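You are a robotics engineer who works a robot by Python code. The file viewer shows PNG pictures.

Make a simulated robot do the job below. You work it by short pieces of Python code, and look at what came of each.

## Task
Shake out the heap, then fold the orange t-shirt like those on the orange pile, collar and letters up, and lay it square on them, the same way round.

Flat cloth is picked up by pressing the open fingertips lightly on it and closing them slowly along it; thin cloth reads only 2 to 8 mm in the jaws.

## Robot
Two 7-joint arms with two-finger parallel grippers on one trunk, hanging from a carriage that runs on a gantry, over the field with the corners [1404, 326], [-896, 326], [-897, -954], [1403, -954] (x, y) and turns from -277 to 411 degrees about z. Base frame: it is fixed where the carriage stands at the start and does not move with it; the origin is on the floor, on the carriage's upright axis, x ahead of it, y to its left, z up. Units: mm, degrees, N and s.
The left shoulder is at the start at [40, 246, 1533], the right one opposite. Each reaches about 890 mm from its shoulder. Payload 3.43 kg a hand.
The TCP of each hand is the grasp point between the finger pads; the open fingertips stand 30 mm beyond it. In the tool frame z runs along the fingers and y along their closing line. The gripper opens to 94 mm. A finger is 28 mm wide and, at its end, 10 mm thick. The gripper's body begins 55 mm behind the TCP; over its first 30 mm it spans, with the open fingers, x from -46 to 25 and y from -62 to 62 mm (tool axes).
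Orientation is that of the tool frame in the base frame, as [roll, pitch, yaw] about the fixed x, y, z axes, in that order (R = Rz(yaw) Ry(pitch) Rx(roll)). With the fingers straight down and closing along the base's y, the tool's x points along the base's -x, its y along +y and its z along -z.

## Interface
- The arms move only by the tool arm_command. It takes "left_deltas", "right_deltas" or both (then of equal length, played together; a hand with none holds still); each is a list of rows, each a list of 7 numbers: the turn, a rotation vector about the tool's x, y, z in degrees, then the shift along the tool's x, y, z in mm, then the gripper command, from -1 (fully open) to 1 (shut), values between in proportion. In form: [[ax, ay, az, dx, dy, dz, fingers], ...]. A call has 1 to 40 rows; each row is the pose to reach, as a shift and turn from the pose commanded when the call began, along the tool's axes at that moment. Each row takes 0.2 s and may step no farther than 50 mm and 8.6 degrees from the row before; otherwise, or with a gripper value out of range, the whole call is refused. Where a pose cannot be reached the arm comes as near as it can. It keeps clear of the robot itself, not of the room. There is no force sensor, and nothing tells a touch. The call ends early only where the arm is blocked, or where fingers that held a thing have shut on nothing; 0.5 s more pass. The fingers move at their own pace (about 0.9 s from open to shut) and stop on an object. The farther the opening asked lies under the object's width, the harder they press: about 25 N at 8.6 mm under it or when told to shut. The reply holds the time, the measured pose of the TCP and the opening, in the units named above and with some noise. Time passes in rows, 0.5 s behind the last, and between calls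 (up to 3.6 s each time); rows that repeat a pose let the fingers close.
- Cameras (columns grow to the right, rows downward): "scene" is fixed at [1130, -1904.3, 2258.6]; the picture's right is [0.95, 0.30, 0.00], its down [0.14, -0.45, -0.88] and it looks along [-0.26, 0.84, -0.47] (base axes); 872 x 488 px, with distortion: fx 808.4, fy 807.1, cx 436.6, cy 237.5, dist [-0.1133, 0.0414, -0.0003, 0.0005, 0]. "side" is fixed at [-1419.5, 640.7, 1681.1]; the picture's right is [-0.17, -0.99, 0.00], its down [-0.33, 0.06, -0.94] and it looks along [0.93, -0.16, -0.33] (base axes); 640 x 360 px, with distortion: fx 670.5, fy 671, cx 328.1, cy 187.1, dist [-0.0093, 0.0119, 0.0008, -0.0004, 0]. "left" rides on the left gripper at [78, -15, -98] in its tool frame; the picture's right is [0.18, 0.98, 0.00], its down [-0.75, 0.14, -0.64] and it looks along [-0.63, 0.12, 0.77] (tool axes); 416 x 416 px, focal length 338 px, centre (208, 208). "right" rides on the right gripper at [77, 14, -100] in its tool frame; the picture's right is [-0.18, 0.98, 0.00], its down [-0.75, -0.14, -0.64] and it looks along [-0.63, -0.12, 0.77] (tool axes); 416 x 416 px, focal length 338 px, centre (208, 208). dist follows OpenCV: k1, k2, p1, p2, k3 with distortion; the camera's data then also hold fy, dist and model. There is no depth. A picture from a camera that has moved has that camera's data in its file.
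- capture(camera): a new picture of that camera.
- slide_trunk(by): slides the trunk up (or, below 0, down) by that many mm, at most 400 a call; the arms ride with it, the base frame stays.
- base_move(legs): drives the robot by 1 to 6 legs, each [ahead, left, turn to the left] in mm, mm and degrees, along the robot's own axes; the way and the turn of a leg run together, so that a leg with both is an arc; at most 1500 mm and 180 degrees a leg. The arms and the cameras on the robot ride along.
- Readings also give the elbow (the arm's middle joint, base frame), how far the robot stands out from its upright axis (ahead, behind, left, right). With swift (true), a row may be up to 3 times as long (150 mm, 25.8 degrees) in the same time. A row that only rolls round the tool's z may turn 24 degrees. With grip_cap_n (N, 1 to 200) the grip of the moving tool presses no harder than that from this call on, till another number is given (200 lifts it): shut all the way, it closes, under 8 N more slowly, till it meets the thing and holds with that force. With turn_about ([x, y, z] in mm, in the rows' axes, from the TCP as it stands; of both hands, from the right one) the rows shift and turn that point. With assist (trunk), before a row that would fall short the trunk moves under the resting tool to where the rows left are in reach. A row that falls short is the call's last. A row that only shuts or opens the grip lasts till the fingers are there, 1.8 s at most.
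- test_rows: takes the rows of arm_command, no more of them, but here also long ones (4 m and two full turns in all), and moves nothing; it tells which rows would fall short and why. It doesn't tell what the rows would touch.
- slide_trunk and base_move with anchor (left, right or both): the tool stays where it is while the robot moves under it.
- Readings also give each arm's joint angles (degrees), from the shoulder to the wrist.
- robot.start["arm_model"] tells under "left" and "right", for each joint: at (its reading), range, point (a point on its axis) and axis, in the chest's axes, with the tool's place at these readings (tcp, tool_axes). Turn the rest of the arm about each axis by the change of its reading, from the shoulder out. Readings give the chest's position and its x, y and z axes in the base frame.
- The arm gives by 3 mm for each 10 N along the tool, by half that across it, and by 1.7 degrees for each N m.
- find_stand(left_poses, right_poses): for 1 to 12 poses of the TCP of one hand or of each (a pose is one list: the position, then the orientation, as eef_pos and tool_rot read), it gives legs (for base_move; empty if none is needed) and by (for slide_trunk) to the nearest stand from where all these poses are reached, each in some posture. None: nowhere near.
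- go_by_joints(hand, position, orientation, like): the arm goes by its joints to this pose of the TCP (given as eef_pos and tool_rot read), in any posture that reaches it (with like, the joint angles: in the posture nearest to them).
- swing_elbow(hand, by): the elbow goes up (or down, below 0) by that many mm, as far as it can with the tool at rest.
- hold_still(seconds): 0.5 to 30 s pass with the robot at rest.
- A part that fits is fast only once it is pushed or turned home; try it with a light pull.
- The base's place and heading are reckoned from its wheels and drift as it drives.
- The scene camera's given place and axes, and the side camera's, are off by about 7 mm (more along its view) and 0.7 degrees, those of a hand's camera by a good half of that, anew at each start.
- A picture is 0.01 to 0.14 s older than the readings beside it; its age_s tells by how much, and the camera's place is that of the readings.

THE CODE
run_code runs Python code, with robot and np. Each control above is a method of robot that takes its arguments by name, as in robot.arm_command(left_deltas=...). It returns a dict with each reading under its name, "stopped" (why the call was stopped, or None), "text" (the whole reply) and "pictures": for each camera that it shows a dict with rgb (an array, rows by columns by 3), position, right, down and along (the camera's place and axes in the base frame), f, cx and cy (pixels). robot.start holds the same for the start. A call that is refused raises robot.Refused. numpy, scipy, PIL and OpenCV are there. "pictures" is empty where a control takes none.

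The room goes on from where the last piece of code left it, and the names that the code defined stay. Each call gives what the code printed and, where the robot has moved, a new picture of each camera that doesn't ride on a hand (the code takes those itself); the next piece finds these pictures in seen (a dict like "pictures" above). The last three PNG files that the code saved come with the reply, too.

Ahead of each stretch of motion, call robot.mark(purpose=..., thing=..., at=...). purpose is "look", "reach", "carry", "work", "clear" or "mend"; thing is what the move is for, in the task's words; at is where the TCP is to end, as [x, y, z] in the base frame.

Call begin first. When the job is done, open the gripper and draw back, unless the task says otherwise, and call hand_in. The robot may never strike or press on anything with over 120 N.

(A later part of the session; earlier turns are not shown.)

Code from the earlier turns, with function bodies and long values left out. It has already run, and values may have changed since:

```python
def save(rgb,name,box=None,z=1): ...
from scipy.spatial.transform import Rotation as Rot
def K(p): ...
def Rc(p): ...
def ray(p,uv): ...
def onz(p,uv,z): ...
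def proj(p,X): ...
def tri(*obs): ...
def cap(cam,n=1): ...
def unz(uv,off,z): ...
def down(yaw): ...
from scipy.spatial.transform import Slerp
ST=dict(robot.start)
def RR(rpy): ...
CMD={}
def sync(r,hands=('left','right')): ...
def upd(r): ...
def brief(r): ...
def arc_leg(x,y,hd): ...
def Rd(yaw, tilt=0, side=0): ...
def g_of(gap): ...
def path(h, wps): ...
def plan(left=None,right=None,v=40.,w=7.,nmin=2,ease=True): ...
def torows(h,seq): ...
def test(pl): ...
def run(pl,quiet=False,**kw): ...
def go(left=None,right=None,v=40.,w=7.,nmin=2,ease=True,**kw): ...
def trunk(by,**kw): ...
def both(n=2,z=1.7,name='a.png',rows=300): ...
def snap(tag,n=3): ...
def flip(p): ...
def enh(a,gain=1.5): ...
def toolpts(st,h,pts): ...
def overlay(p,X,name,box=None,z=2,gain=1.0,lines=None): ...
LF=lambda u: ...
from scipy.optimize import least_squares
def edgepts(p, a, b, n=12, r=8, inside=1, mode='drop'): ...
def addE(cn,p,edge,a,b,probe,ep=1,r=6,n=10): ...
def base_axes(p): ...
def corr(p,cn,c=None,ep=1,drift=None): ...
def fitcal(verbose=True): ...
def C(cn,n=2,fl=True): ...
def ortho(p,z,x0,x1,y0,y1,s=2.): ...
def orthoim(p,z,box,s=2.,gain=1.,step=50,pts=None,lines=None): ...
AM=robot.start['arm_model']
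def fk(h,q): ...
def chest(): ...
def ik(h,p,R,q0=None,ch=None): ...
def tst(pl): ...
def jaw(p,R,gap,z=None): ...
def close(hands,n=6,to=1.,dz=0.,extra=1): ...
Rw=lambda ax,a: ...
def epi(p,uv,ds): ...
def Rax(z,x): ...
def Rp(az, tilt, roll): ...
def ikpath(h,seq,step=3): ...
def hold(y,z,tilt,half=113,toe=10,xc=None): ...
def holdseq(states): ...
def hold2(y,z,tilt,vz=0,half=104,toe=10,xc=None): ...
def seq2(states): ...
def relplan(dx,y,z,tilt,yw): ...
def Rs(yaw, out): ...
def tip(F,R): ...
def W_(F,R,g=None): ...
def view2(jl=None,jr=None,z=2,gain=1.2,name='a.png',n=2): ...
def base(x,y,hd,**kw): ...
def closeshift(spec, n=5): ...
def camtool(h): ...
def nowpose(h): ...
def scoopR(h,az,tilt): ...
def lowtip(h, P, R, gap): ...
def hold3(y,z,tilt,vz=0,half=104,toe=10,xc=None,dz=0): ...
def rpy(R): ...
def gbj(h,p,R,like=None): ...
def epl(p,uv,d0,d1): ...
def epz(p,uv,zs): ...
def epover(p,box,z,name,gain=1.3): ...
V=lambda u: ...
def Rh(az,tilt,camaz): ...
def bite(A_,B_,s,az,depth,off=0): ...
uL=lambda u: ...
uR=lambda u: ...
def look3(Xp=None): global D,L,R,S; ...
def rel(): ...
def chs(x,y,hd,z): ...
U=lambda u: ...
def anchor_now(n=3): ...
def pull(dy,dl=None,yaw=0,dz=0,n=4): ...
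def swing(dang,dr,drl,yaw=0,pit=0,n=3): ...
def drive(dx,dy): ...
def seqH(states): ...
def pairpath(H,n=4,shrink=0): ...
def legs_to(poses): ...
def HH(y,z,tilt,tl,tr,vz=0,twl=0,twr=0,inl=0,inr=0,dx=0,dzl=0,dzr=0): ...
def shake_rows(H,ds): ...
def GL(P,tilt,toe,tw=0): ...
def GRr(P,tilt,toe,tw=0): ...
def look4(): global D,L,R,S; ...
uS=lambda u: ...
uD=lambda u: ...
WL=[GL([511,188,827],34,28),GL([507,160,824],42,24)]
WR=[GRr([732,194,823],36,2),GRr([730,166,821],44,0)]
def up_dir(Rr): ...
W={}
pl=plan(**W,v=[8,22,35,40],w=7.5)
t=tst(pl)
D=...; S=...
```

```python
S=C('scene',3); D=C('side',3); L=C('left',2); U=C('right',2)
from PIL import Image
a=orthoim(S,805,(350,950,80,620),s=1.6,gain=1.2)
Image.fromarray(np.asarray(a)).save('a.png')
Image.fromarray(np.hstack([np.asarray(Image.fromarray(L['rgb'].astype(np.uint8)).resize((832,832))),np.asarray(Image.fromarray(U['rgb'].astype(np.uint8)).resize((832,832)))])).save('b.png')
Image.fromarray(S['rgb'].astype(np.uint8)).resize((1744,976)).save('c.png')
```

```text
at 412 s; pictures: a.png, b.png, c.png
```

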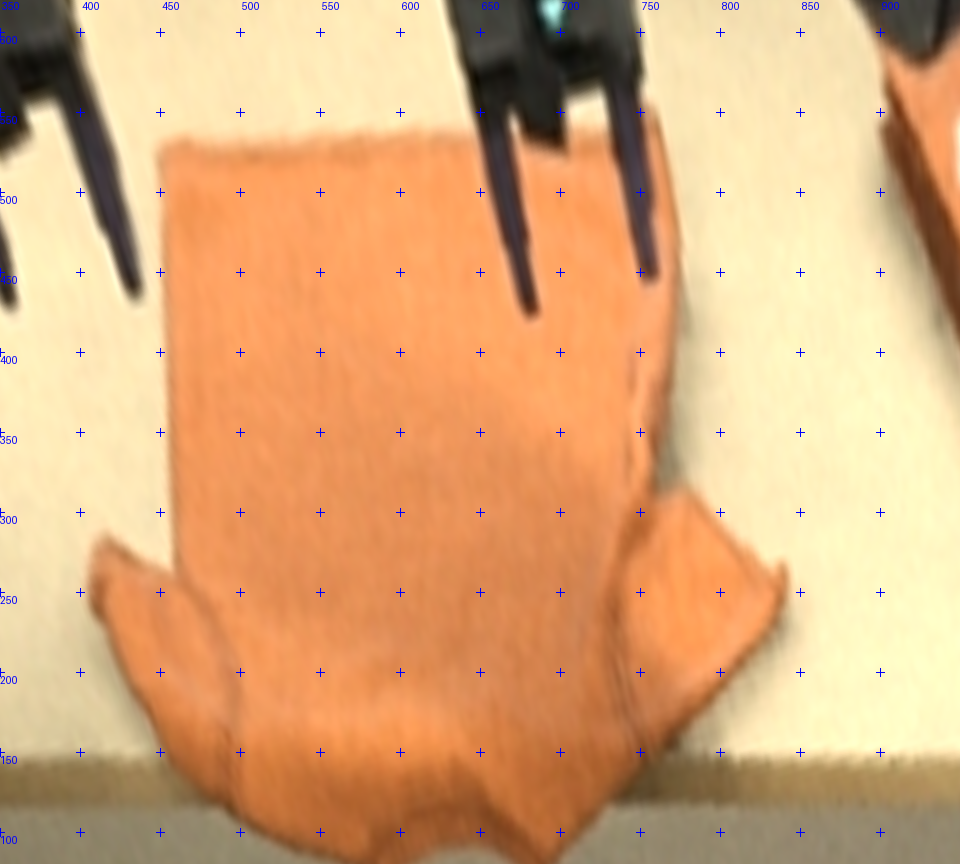

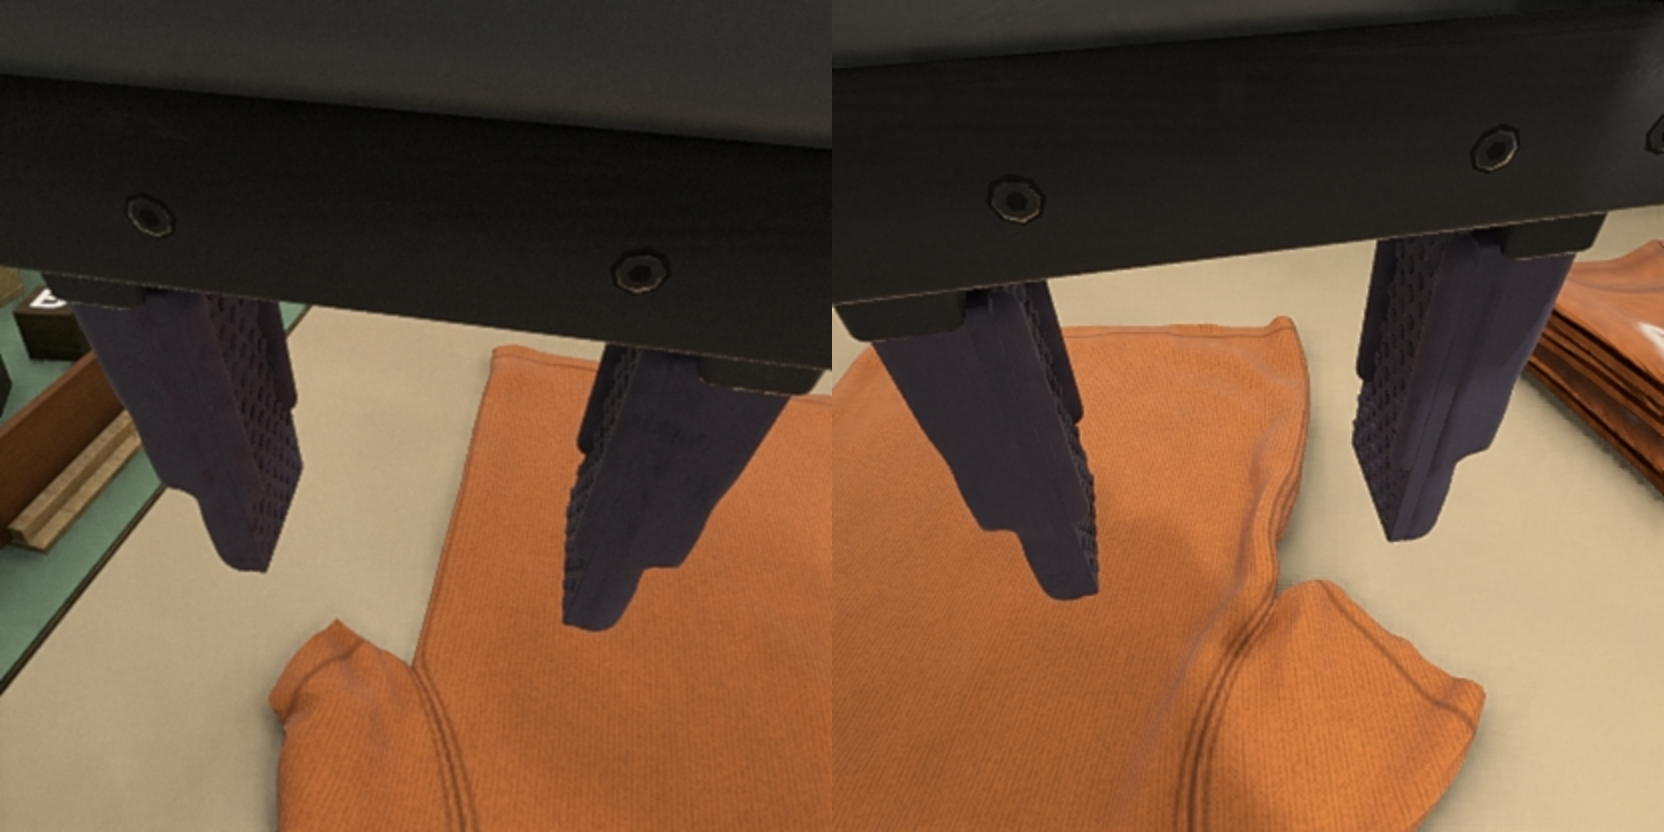

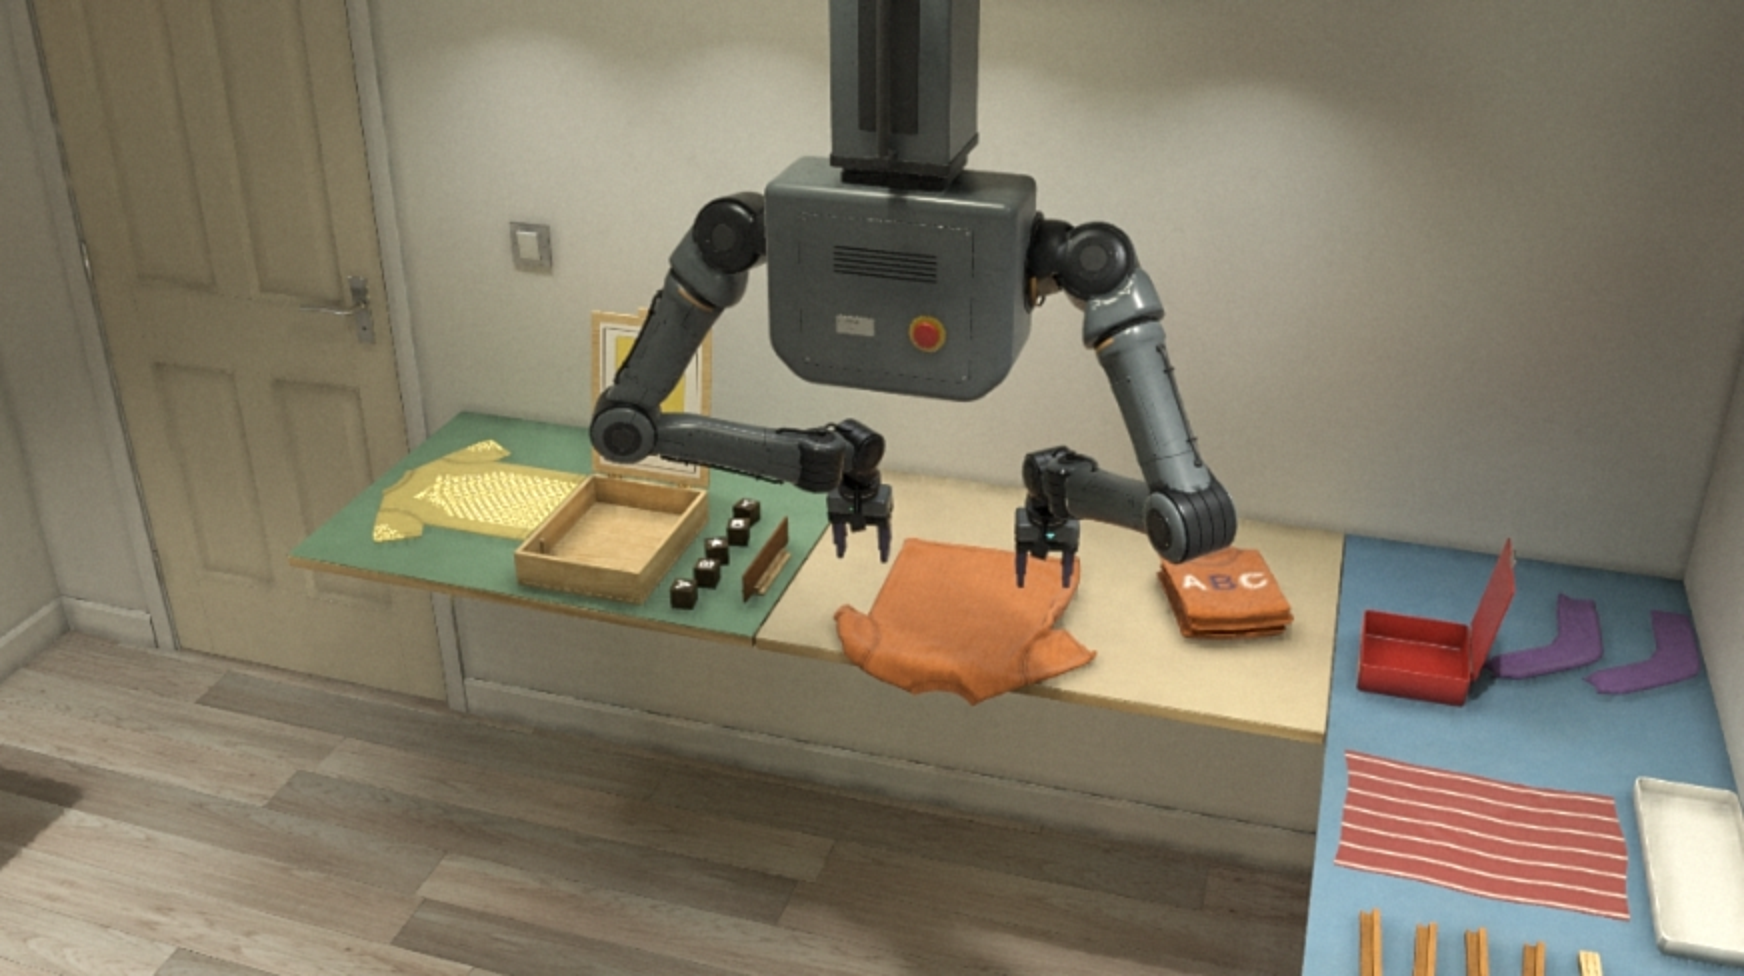

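```python
a=orthoim(U,805,(560,900,160,600),s=2.2,gain=1.2); b=orthoim(L,805,(340,680,160,600),s=2.2,gain=1.2)
Image.fromarray(np.hstack([np.asarray(b),np.asarray(a)])).save('a.png')
overlay(D,None,'b.png',(200,170,400,290),7,1.2);overlay(S,None,'c.png',(410,260,570,360),9,1.2)
```

```text
at 412 s; pictures: a.png, b.png, c.png
```

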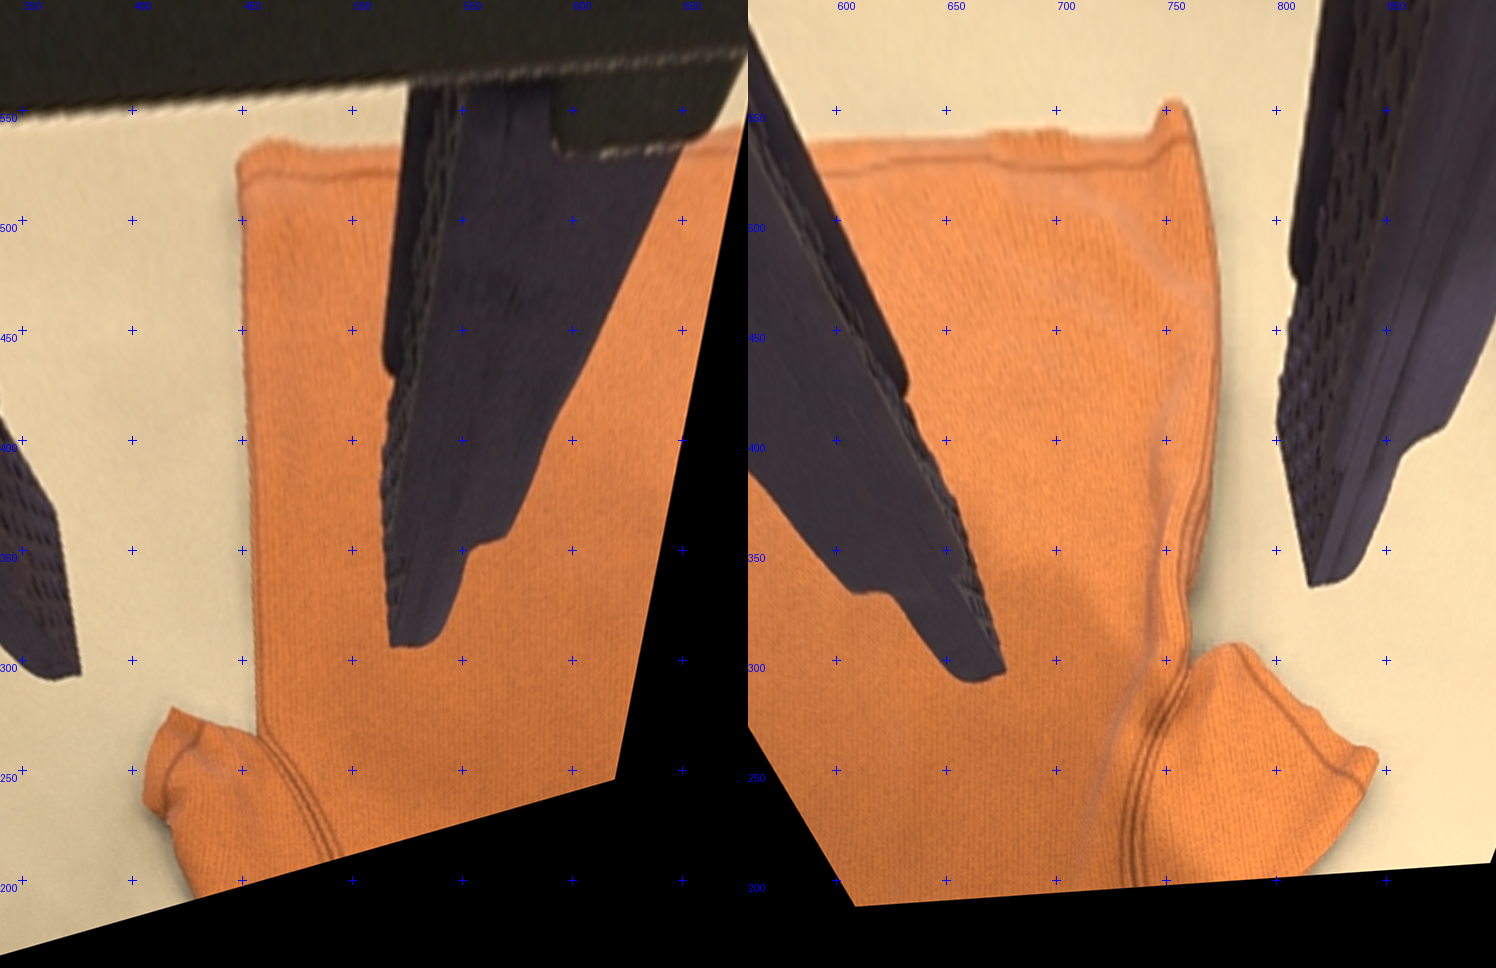

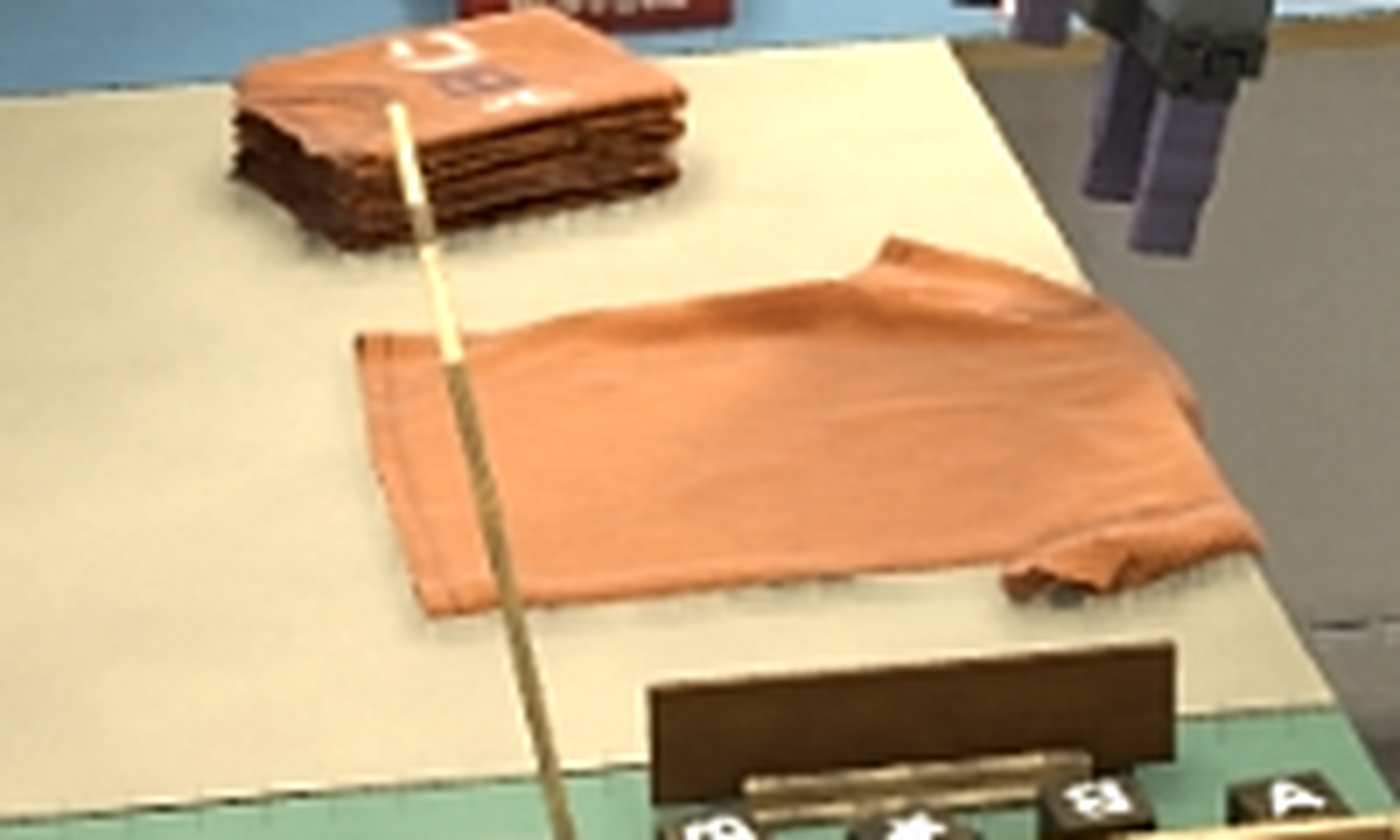

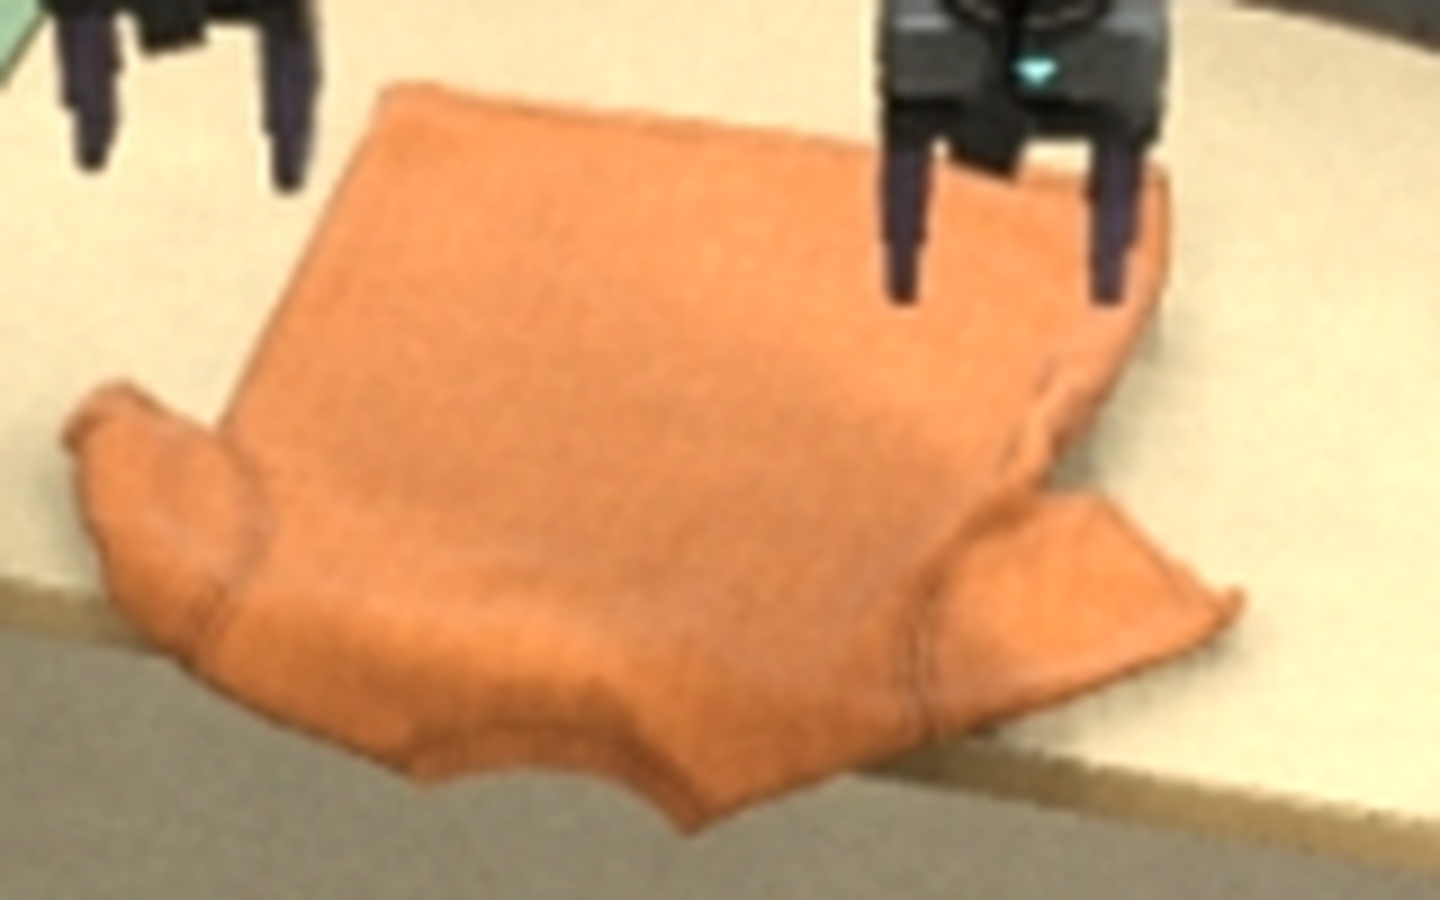

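```python
print('cuff top', tri((U,(325.2,342.3)),(S,unz((1240,592),(410,260),9)),(D,unz((893,236),(200,170),7))))
print('cuff low', tri((U,(243,290)),(S,unz((1098,493),(410,260),9))))
print('hem R', tri((U,(226,158.5)),(S,unz((1163,170),(410,260),9)),(D,unz((358,335),(200,170),7))))
print('L cuff low', tri((L,(168,310)),(S,unz((122,382),(410,260),9)),(D,unz((1003,575),(200,170),7))))
print('L cuff top', tri((L,(135,349)),(S,unz((65,440),(410,260),9)),(D,unz((1108,590),(200,170),7))))
print('armpit R', tri((U,(222,297)),(S,unz((1035,490),(410,260),9)),(D,unz((845,280),(200,170),7))))
overlay(U,None,'a.png',(150,140,350,416),4,1.3);overlay(L,None,'b.png',(100,280,260,416),6,1.3)
print(ST['chest position'],ST['robot x, y, heading'],ST['left_elbow'],ST['right_elbow'],ST['trunk travel left (down, up)'])
print(AM['left']['range'],AM['right']['range'])
```

```text
cuff top (array([842.6, 250.1, 816.3]), [1.5, 0.4, 1.1])
cuff low (array([780.8, 300.1, 814.6]), [0.7, 0.7])
hem R (array([758.5, 535.2, 814.5]), [2.7, 2.7, 0.3])
L cuff low (array([420.4, 273. , 813.2]), [0.5, 1.2, 1.4])
L cuff top (array([408.6, 231.5, 810. ]), [1.9, 2.0, 2.4])
armpit R (array([761.8, 286.3, 822.6]), [1.0, 1.6, 2.5])
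[590.9, 5.6, 1533.9] [590.2, 5.6, 89.5] [175.0, 1.0, 1243.0] [995.0, -102.0, 1271.0] [-766.0, 15.0]
[[-66.0, 170.0], [-23.0, 147.0], [-147.0, 147.0], [2.0, 144.0], [-84.0, 84.0], [-115.0, 115.0], [-172.0, 172.0]] [[-66.0, 170.0], [-23.0, 147.0], [-147.0, 147.0], [2.0, 144.0], [-84.0, 84.0], [-115.0, 115.0], [-172.0, 172.0]]
at 412 s; pictures: a.png, b.png
```

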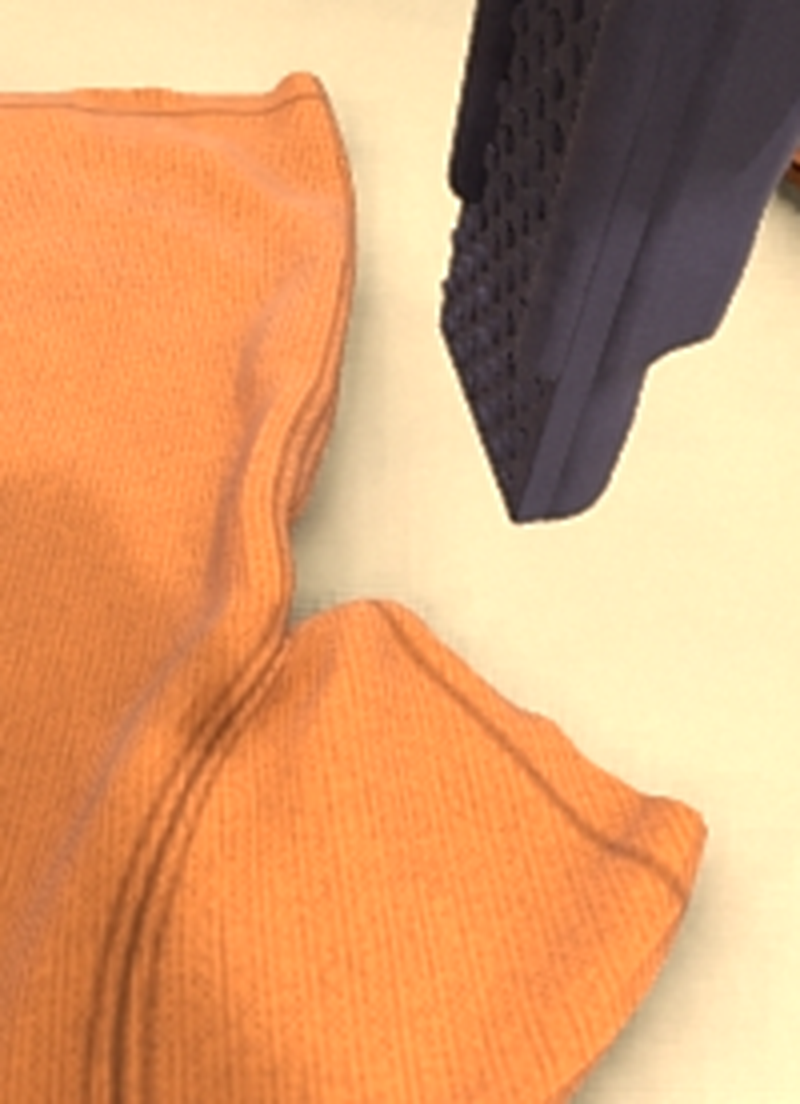

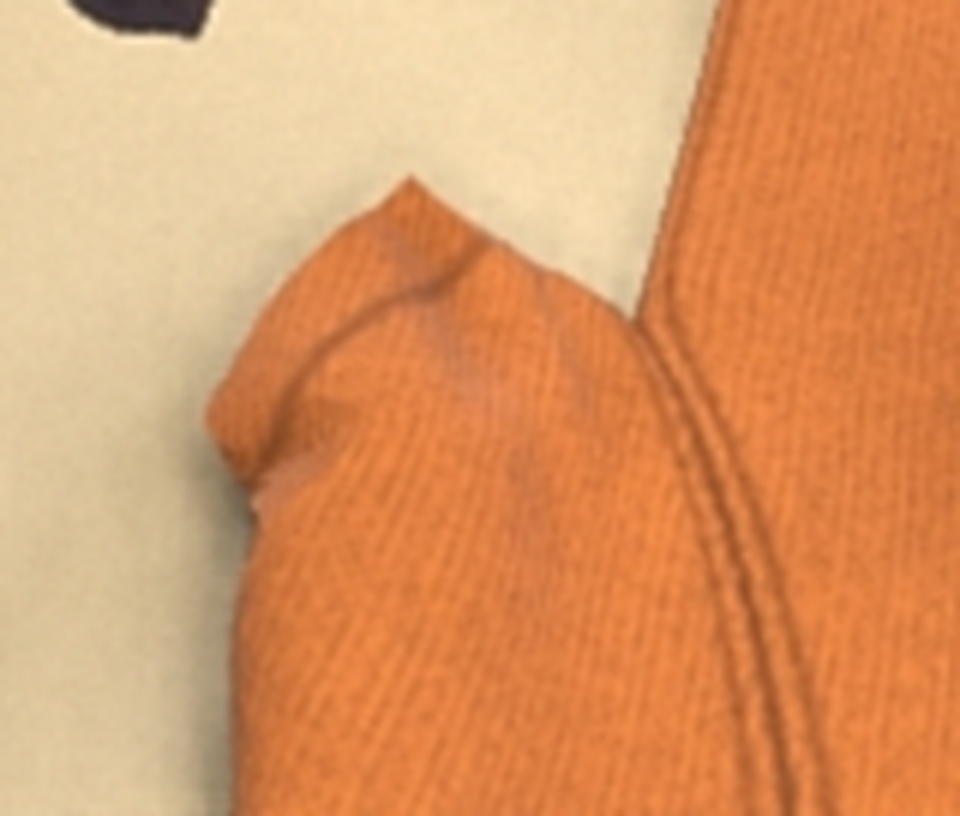

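```python
import itertools,time
def capd(a,b,c,d):
    t=np.linspace(0,1,8)[:,None]; A=a+(b-a)*t;B=c+(d-c)*t
    return np.linalg.norm(A[:,None]-B[None],axis=2).min()
def boxd(P):  # distance to the trunk box in chest axes
    lo=np.array([-110,-185,-255]);hi=np.array([130,185,90]); return np.linalg.norm(np.maximum(0,np.maximum(lo-P,P-hi)),axis=-1)
def evalstand(st,seq,q0=None,verbose=False):
    ch=chs(*st); res={}; worst=dict(err=0,marg=999,sing=999,ey=-999,tr=999,arm=999); J={}
    for h in seq:
        q=(q0 or {}).get(h,ST[h+'_joint angles']); J[h]=[]
        for F,R in seq[h]:
            q,e,el=ik(h,tip(F,R),R,q,ch); rg=np.array(AM[h]['range'])
            worst['err']=max(worst['err'],e); worst['marg']=min(worst['marg'],np.minimum(q-rg[:,0],rg[:,1]-q).min()); worst['sing']=min(worst['sing'],abs(abs(q[5])-90)); worst['ey']=max(worst['ey'],el[1])
            t_,_,P=fk(h,q); J[h].append((P,t_))
            t=np.linspace(0,1,10)[:,None]
            worst['tr']=min(worst['tr'],boxd(P[3]+(P[5]-P[3])*t).min(),boxd(P[1]+(P[3]-P[1])*(0.5+t/2)).min())
            if verbose: print(h,np.round(F),q,e,el)
    if len(J)==2:
        for (Pa,ta),(Pb,tb) in zip(J['left'],J['right']):
            for s1 in [(Pa[3],Pa[5]),(Pa[5],ta)]:
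                for s2 in [(Pb[3],Pb[5]),(Pb[5],tb)]: worst['arm']=min(worst['arm'],capd(*s1,*s2))
    return {k:round(float(v)) for k,v in worst.items()}
def rf(yf,yn):
    far=[((740,480,805),Rs(yf,-5)),((700,479,850),Rs(yf,10)),((657,477,823),Rs(yf,33))]
    near=[((813,247,806),Rs(yn,-5)),((705,240,900),Rs(yn,10)),((590,232,825),Rs(yn,35))]
    return far,near
print(fk('left',ST['left_joint angles'])[2].round())
t0=time.time()
far,near=rf(-90,-90)
for st in [(590,5.6,89.5,1533),(590,5.6,89.5,1450),(618,125,78,1463),(600,125,70,1463),(560,130,60,1463),(520,150,50,1463),(560,130,60,1533),(520,150,50,1533)]:
    print(st,evalstand(st,{'left':far,'right':near}))
for st in [(590,5.6,89.5,1463),(700,30,89.5,1463),(760,60,105,1463),(820,100,120,1463),(760,60,105,1533),(820,100,120,1533)]:
    print('swap',st,evalstand(st,{'left':near,'right':far}))
print(time.time()-t0)
```

```text
[[  40.  173.    0.]
 [  40.  246.    0.]
 [  23.  304.  -82.]
 [  -6.  416. -291.]
 [  86.  155. -358.]
 [ 155.  118. -363.]
 [ 166.  119. -417.]]
(590, 5.6, 89.5, 1533) {'err': 68, 'marg': 1, 'sing': 2, 'ey': 251, 'tr': 0, 'arm': 167}
(590, 5.6, 89.5, 1450) {'err': 32, 'marg': 1, 'sing': 11, 'ey': 252, 'tr': 6, 'arm': 142}
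(618, 125, 78, 1463) {'err': 0, 'marg': 7, 'sing': 9, 'ey': 277, 'tr': 0, 'arm': 95}
(600, 125, 70, 1463) {'err': 0, 'marg': 7, 'sing': 9, 'ey': 290, 'tr': 0, 'arm': 98}
(560, 130, 60, 1463) {'err': 0, 'marg': 7, 'sing': 7, 'ey': 316, 'tr': 6, 'arm': 116}
(520, 150, 50, 1463) {'err': 0, 'marg': 8, 'sing': 4, 'ey': 348, 'tr': 12, 'arm': 136}
(560, 130, 60, 1533) {'err': 0, 'marg': 12, 'sing': 4, 'ey': 337, 'tr': 0, 'arm': 154}
(520, 150, 50, 1533) {'err': 0, 'marg': 12, 'sing': 4, 'ey': 361, 'tr': 0, 'arm': 175}
swap (590, 5.6, 89.5, 1463) {'err': 14, 'marg': 1, 'sing': 3, 'ey': 245, 'tr': 0, 'arm': 63}
swap (700, 30, 89.5, 1463) {'err': 28, 'marg': 1, 'sing': 4, 'ey': 253, 'tr': 2, 'arm': 82}
swap (760, 60, 105, 1463) {'err': 9, 'marg': 1, 'sing': 1, 'ey': 312, 'tr': 0, 'arm': 90}
swap (820, 100, 120, 1463) {'err': 0, 'marg': 7, 'sing': 1, 'ey': 363, 'tr': 0, 'arm': 117}
swap (760, 60, 105, 1533) {'err': 40, 'marg': 1, 'sing': 12, 'ey': 303, 'tr': 2, 'arm': 122}
swap (820, 100, 120, 1533) {'err': 27, 'marg': 3, 'sing': 9, 'ey': 358, 'tr': 7, 'arm': 147}
3.157658338546753
at 412 s; pictures: none, as the robot has not moved
```

```python
def ony(p,uv,y):
    o,v=ray(p,uv); return (o+v*(y-o[1])/v[1]).round()
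for uv in [(770,190),(1003,200),(770,340),(820,385),(965,400),(1003,360)]: print(ony(S,(uv[0]/2,uv[1]/2),5.6-110))
overlay(D,None,'a.png',(250,0,640,360),2,1.3)
for st in [(560,130,60,1533),(520,150,50,1533),(470,150,45,1500)]:
    print(st,evalstand(st,{'left':far,'right':near},verbose=True))
print(ST['stands out'])
```

```text
[ 449. -104. 1646.]
[ 741. -104. 1662.]
[ 443. -104. 1445.]
[ 510. -104. 1390.]
[ 702. -104. 1395.]
[ 749. -104. 1456.]
left [740 480 805] [ 14. -11. -32.  44.  11. -66.  54.] 0.0 [ 491.  337. 1220.]
left [700 479 850] [ -6.  -5. -19.  78.  -1. -67.  49.] 0.0 [ 398.  266. 1195.]
left [657 477 823] [-13.  -3.   2.  75. -36. -40.  56.] 0.0 [ 358.  242. 1196.]
right [813 247 806] [-19.  12. -20.  87. -22. -63.  12.] 0.0 [ 807.  -60. 1208.]
right [705 240 900] [ -0.  27. -73. 105.  -3. -86.  47.] 0.0 [ 905.  -14. 1217.]
right [590 232 825] [   8.   -9. -106.   55.    6.  -94.   67.] 0.0 [ 743.  116. 1205.]
(560, 130, 60, 1533) {'err': 0, 'marg': 12, 'sing': 4, 'ey': 337, 'tr': 0, 'arm': 154}
left [740 480 805] [ 12. -11. -27.  47.  16. -67.  54.] 0.0 [ 479.  361. 1216.]
left [700 479 850] [ -9.  -6. -16.  81.   6. -66.  49.] 0.0 [ 378.  295. 1196.]
left [657 477 823] [-18.  -4.   3.  79. -30. -37.  58.] 0.0 [ 327.  268. 1202.]
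right [813 247 806] [-13.  11. -19.  82. -27. -65.   5.] 0.0 [ 747.  -51. 1201.]
right [705 240 900] [ -0.  29. -70. 105.  -5. -83.  37.] 0.0 [ 844.  -58. 1221.]
right [590 232 825] [  12.   -3. -113.   63.    6.  -94.   63.] 0.0 [ 737.   96. 1201.]
(520, 150, 50, 1533) {'err': 0, 'marg': 12, 'sing': 4, 'ey': 361, 'tr': 0, 'arm': 175}
left [740 480 805] [ 14. -11. -26.  50.  17. -72.  57.] 0.0 [ 457.  373. 1187.]
left [700 479 850] [ -6.  -7. -17.  83.  10. -71.  52.] 0.0 [ 355.  314. 1163.]
left [657 477 823] [-18.  -7.   3.  86. -27. -42.  61.] 0.0 [ 297.  271. 1171.]
right [813 247 806] [-10.   7. -10.  84. -32. -73.  -4.] 0.0 [ 677.  -39. 1163.]
right [705 240 900] [ -6.  28. -55. 110. -17. -86.  30.] 0.0 [ 759. -101. 1188.]
right [590 232 825] [  18.    5. -111.   78.   -5.  -98.   67.] 0.0 [ 741.   69. 1173.]
(470, 150, 45, 1500) {'err': 0, 'marg': 12, 'sing': 4, 'ey': 373, 'tr': 0, 'arm': 171}
[260.0, 190.0, 490.0, 480.0]
at 412 s; pictures: a.png
```

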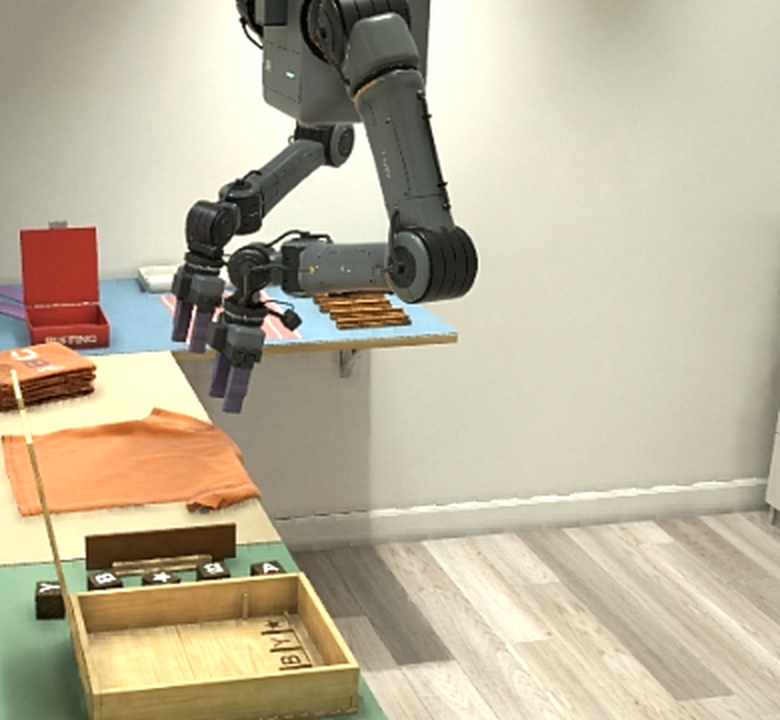

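```python
def boxd(P):
    lo=np.array([-110,-160,-140]);hi=np.array([120,160,110]); return np.linalg.norm(np.maximum(0,np.maximum(lo-P,P-hi)),axis=-1)
def ik(h,p,R,q0=None,ch=None):
    cp,cR=ch or chest(); pl_=cR.inv().apply(np.array(p,float)-cp); Rl=cR.inv()*R
    rg=np.array(AM[h]['range'],float); q0=np.clip(np.array(q0 if q0 is not None else ST[h+'_joint angles'],float),rg[:,0]+1.1,rg[:,1]-1.1)
    def f(q):
        a,b,_=fk(h,q); return np.r_[a-pl_,np.degrees((b.inv()*Rl).as_rotvec())*3,(q-q0)*.01,.3*np.maximum(0,15-np.minimum(q-rg[:,0],rg[:,1]-q)),.1*max(0,15-q[1])]
    so=least_squares(f,q0,bounds=(rg[:,0]+1,rg[:,1]-1),max_nfev=40); e=f(so.x)
    return so.x.round(),round(float(np.linalg.norm(e[:6])),1),(cR.apply(fk(h,so.x)[2][3])+cp).round()
out=[];t0=time.time()
for hd in (45,55,65):
  for x in (490,540,590):
    for y in (110,170):
      for z in (1400,1460):
        r=evalstand((x,y,hd,z),{'left':far,'right':near}); out.append(((x,y,hd,z),r))
out=[o for o in out if o[1]['err']<1]
out.sort(key=lambda o:-min(o[1]['tr'],o[1]['arm']-50))
for o in out[:12]: print(o)
print(time.time()-t0)
```

```text
((490, 110, 45, 1460), {'err': 0, 'marg': 11, 'sing': 7, 'ey': 411, 'tr': 81, 'arm': 223})
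((490, 170, 45, 1460), {'err': 0, 'marg': 9, 'sing': 5, 'ey': 447, 'tr': 79, 'arm': 233})
((540, 170, 45, 1460), {'err': 0, 'marg': 8, 'sing': 6, 'ey': 403, 'tr': 79, 'arm': 223})
((540, 170, 55, 1460), {'err': 0, 'marg': 6, 'sing': 6, 'ey': 412, 'tr': 75, 'arm': 226})
((490, 110, 45, 1400), {'err': 0, 'marg': 2, 'sing': 2, 'ey': 351, 'tr': 74, 'arm': 182})
((540, 110, 55, 1460), {'err': 0, 'marg': 8, 'sing': 9, 'ey': 386, 'tr': 70, 'arm': 216})
((590, 170, 65, 1460), {'err': 0, 'marg': 5, 'sing': 7, 'ey': 373, 'tr': 68, 'arm': 207})
((590, 170, 55, 1460), {'err': 0, 'marg': 6, 'sing': 6, 'ey': 366, 'tr': 63, 'arm': 202})
((540, 110, 45, 1460), {'err': 0, 'marg': 10, 'sing': 7, 'ey': 372, 'tr': 61, 'arm': 199})
((590, 170, 45, 1460), {'err': 0, 'marg': 7, 'sing': 6, 'ey': 376, 'tr': 60, 'arm': 204})
((490, 110, 55, 1460), {'err': 0, 'marg': 9, 'sing': 7, 'ey': 432, 'tr': 59, 'arm': 229})
((490, 170, 55, 1460), {'err': 0, 'marg': 7, 'sing': 3, 'ey': 470, 'tr': 58, 'arm': 237})
12.078684329986572
at 412 s; pictures: none, as the robot has not moved
```

```python
for st in [(505,135,47,1475),(505,135,47,1500)]:
    print(st,evalstand(st,{'left':far,'right':near},verbose=True))
def rel(st,h):
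    cp,cR=chest(); p,R=CMD[h]; c2,R2=chs(*st); return (c2+R2.apply(cR.inv().apply(p-cp))).round(), (R2*cR.inv()*R).as_euler('xyz',degrees=True).round()
for h in ('left','right'): print(rel((505,135,47,1485),h))
```

```text
left [740 480 805] [ 17.   2. -33.  60. -40. -75. 112.] 0.0 [ 444.  420. 1159.]
left [700 479 850] [  4.  15. -30.  87. -49. -66. 122.] 0.0 [ 336.  418. 1146.]
left [657 477 823] [-12.  27. -29.  93. -24. -32. 103.] 0.0 [ 227.  399. 1166.]
right [813 247 806] [ -7.  14. -20.  88. -53. -71.  30.] 0.0 [ 757.  -60. 1142.]
right [705 240 900] [ -8.  20. -48. 111. -47. -93.  55.] 0.0 [ 766.  -86. 1149.]
right [590 232 825] [  15.    2. -107.   78.  -10. -103.   71.] 0.1 [ 755.   68. 1145.]
(505, 135, 47, 1475) {'err': 0, 'marg': 12, 'sing': 3, 'ey': 420, 'tr': 81, 'arm': 234}
left [740 480 805] [ 21.   2. -39.  52. -38. -68. 115.] 0.0 [ 457.  432. 1192.]
left [700 479 850] [  5.  16. -34.  83. -42. -62. 118.] 0.0 [ 337.  425. 1173.]
left [657 477 823] [ -9.  27. -33.  88. -21. -28. 103.] 0.0 [ 236.  408. 1189.]
right [813 247 806] [ -7.  14. -22.  84. -44. -68.  22.] 0.0 [ 758.  -59. 1167.]
right [705 240 900] [ -3.  24. -57. 108. -33. -88.  50.] 0.0 [ 797.  -81. 1180.]
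right [590 232 825] [  15.    0. -108.   72.   -8.  -99.   71.] 0.0 [ 745.   74. 1170.]
(505, 135, 47, 1500) {'err': 0, 'marg': 16, 'sing': 2, 'ey': 432, 'tr': 76, 'arm': 233}
(array([548., 360., 936.]), array([-180.,   12., -128.]))
(array([761., 163., 936.]), array([-180.,   12., -118.]))
at 412 s; pictures: none, as the robot has not moved
```

```python
robot.mark(purpose='reach',thing='orange t-shirt: right side edge and right sleeve',at=[835,247,836])
base(505,135,47); trunk(-45)
print(ST['left_joint angles'],ST['right_joint angles'],ST['left_elbow'])
gp=g_of(50)
pl=plan(left=[W_((762,480,850),Rs(-90,-5),gp)],right=[W_((835,247,850),Rs(-90,-5),gp)]); print(tst(pl))
```

```text
t 414.7 stopped None
  left [548.1, 360.5, 984.6] [-179.8, 12.0, -127.5] gap 59.5 q [-11.5, 34.8, -66.7, 119.1, 42.7, -76.1, 34.3] el [196.0, 412.9, 1243.0]
  right [761.5, 164.9, 984.9] [-179.8, 11.9, -117.3] gap 58.6 q [-34.1, 30.8, -32.2, 123.3, 6.5, -68.2, 21.9] el [731.0, -218.0, 1271.0]
  base [507.7, 135.5, 47.1] chest [505.6, 135.5, 1533.9]
t 415.9 stopped None
  left [548.2, 360.6, 939.6] [-179.8, 12.0, -127.5] gap 59.5 q [-11.3, 34.9, -66.9, 119.1, 42.7, -76.1, 34.5] el [196.0, 414.0, 1198.0]
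  right [761.6, 164.6, 940.4] [-179.8, 11.9, -117.4] gap 58.6 q [-34.1, 30.8, -32.1, 123.4, 6.3, -68.3, 22.0] el [731.0, -218.0, 1226.0]
  base [507.6, 135.7, 47.1] chest [505.5, 135.6, 1488.8]
[-11.3, 34.9, -66.9, 119.1, 42.7, -76.1, 34.5] [-34.1, 30.8, -32.1, 123.4, 6.3, -68.3, 22.0] [196.0, 414.0, 1198.0]
every row is in reach
at 416 s; pictures: scene, side
```

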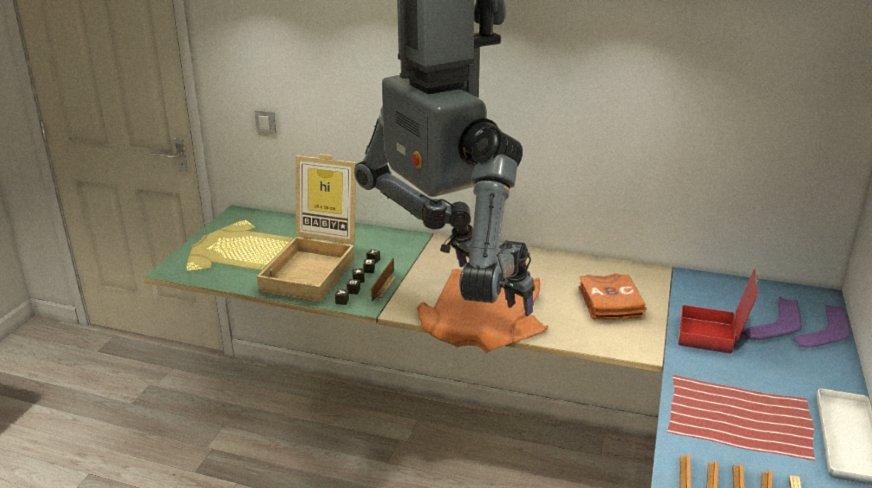

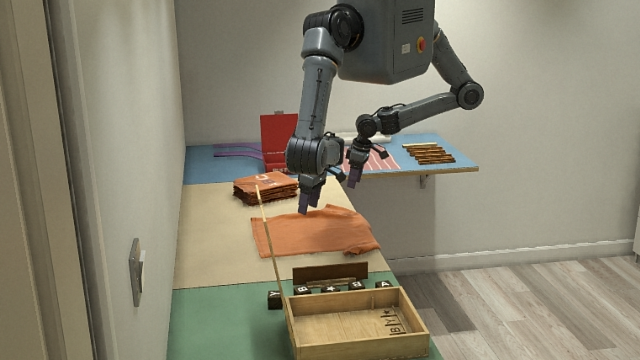

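```python
def arcw(P0,P1,b,o0,o1,yaw=-90,ths=(25,55,90,125,155,180),g=None):
    P0=np.array(P0,float);P1=np.array(P1,float);w=[]
    for th in ths:
        u=(1-np.cos(np.radians(th)))/2
        F=P0+(P1-P0)*u; F[2]=P0[2]+(P1[2]-P0[2])*th/180+b*np.sin(np.radians(th))
        w.append(W_(F,Rs(yaw,o0+(o1-o0)*th/180),g))
    return w
wl=[W_((762,480,850),Rs(-90,-5),gp),W_((738,480,806),Rs(-90,-5))]+arcw((738,480,806),(658,477,823),35,-5,32)
wr=[W_((835,247,850),Rs(-90,-5),gp),W_((811,247,806),Rs(-90,-5))]+arcw((811,247,806),(592,234,826),95,-5,32)
pl=plan(left=wl,right=wr,v=45,w=8); print(len(pl['left']),tst(pl))
```

```text
26 every row is in reach
at 416 s; pictures: scene, side
```

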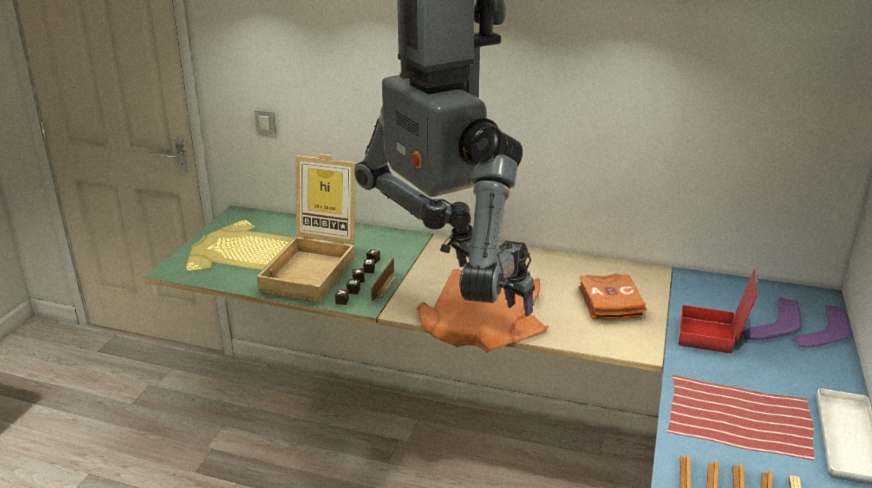

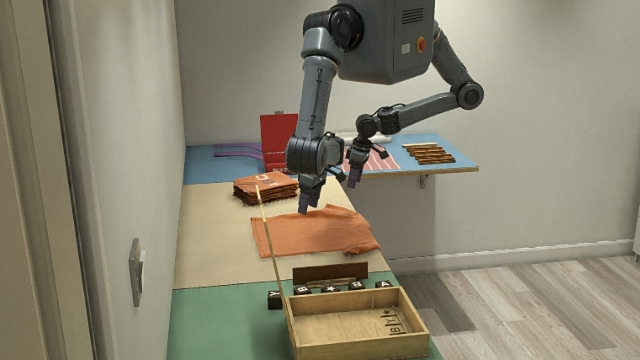

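```python
L0,U0=C('left',2),C('right',2)
go(left=[W_((762,480,848),Rs(-90,-5),gp)],right=[W_((835,247,848),Rs(-90,-5),gp)],v=45,w=8)
L=C('left',2);U=C('right',2)
jl=jaw(tip((762,480,804),Rs(-90,-5)),Rs(-90,-5),50); jr=jaw(tip((835,247,804),Rs(-90,-5)),Rs(-90,-5),50)
a=overlay(L,None,'a.png',(0,116,416,416),2,1.2,lines=[jl]);b=overlay(U,None,'a.png',(0,116,416,416),2,1.2,lines=[jr]);save(np.hstack([np.array(a),np.array(b)]),'a.png')
a=orthoim(L,807,(690,830,430,570),s=5,gain=1.2,step=20,lines=[jl]); b=orthoim(U,812,(750,890,200,340),s=5,gain=1.2,step=20,lines=[jr]); save(np.hstack([np.array(a),np.array(b)]),'b.png')
```

```text
left err [-0.3  0.  -0.3] 0.2
right err [-0.   0.5  0. ] 0.3
t 418.5 stopped None
  left [764.3, 480.0, 877.6] [174.9, 0.1, -89.9] gap 50.8 q [11.5, -9.3, -29.7, 63.9, 29.3, -82.4, 45.0] el [467.0, 353.0, 1169.0]
  right [837.6, 247.5, 877.9] [174.8, 0.2, -90.0] gap 49.6 q [-14.0, 1.4, -3.9, 95.0, -38.1, -82.4, -1.0] el [683.0, -45.0, 1153.0]
  base [507.6, 135.7, 47.1] chest [505.5, 135.6, 1489.0]
at 418 s; pictures: scene, side, a.png, b.png
```

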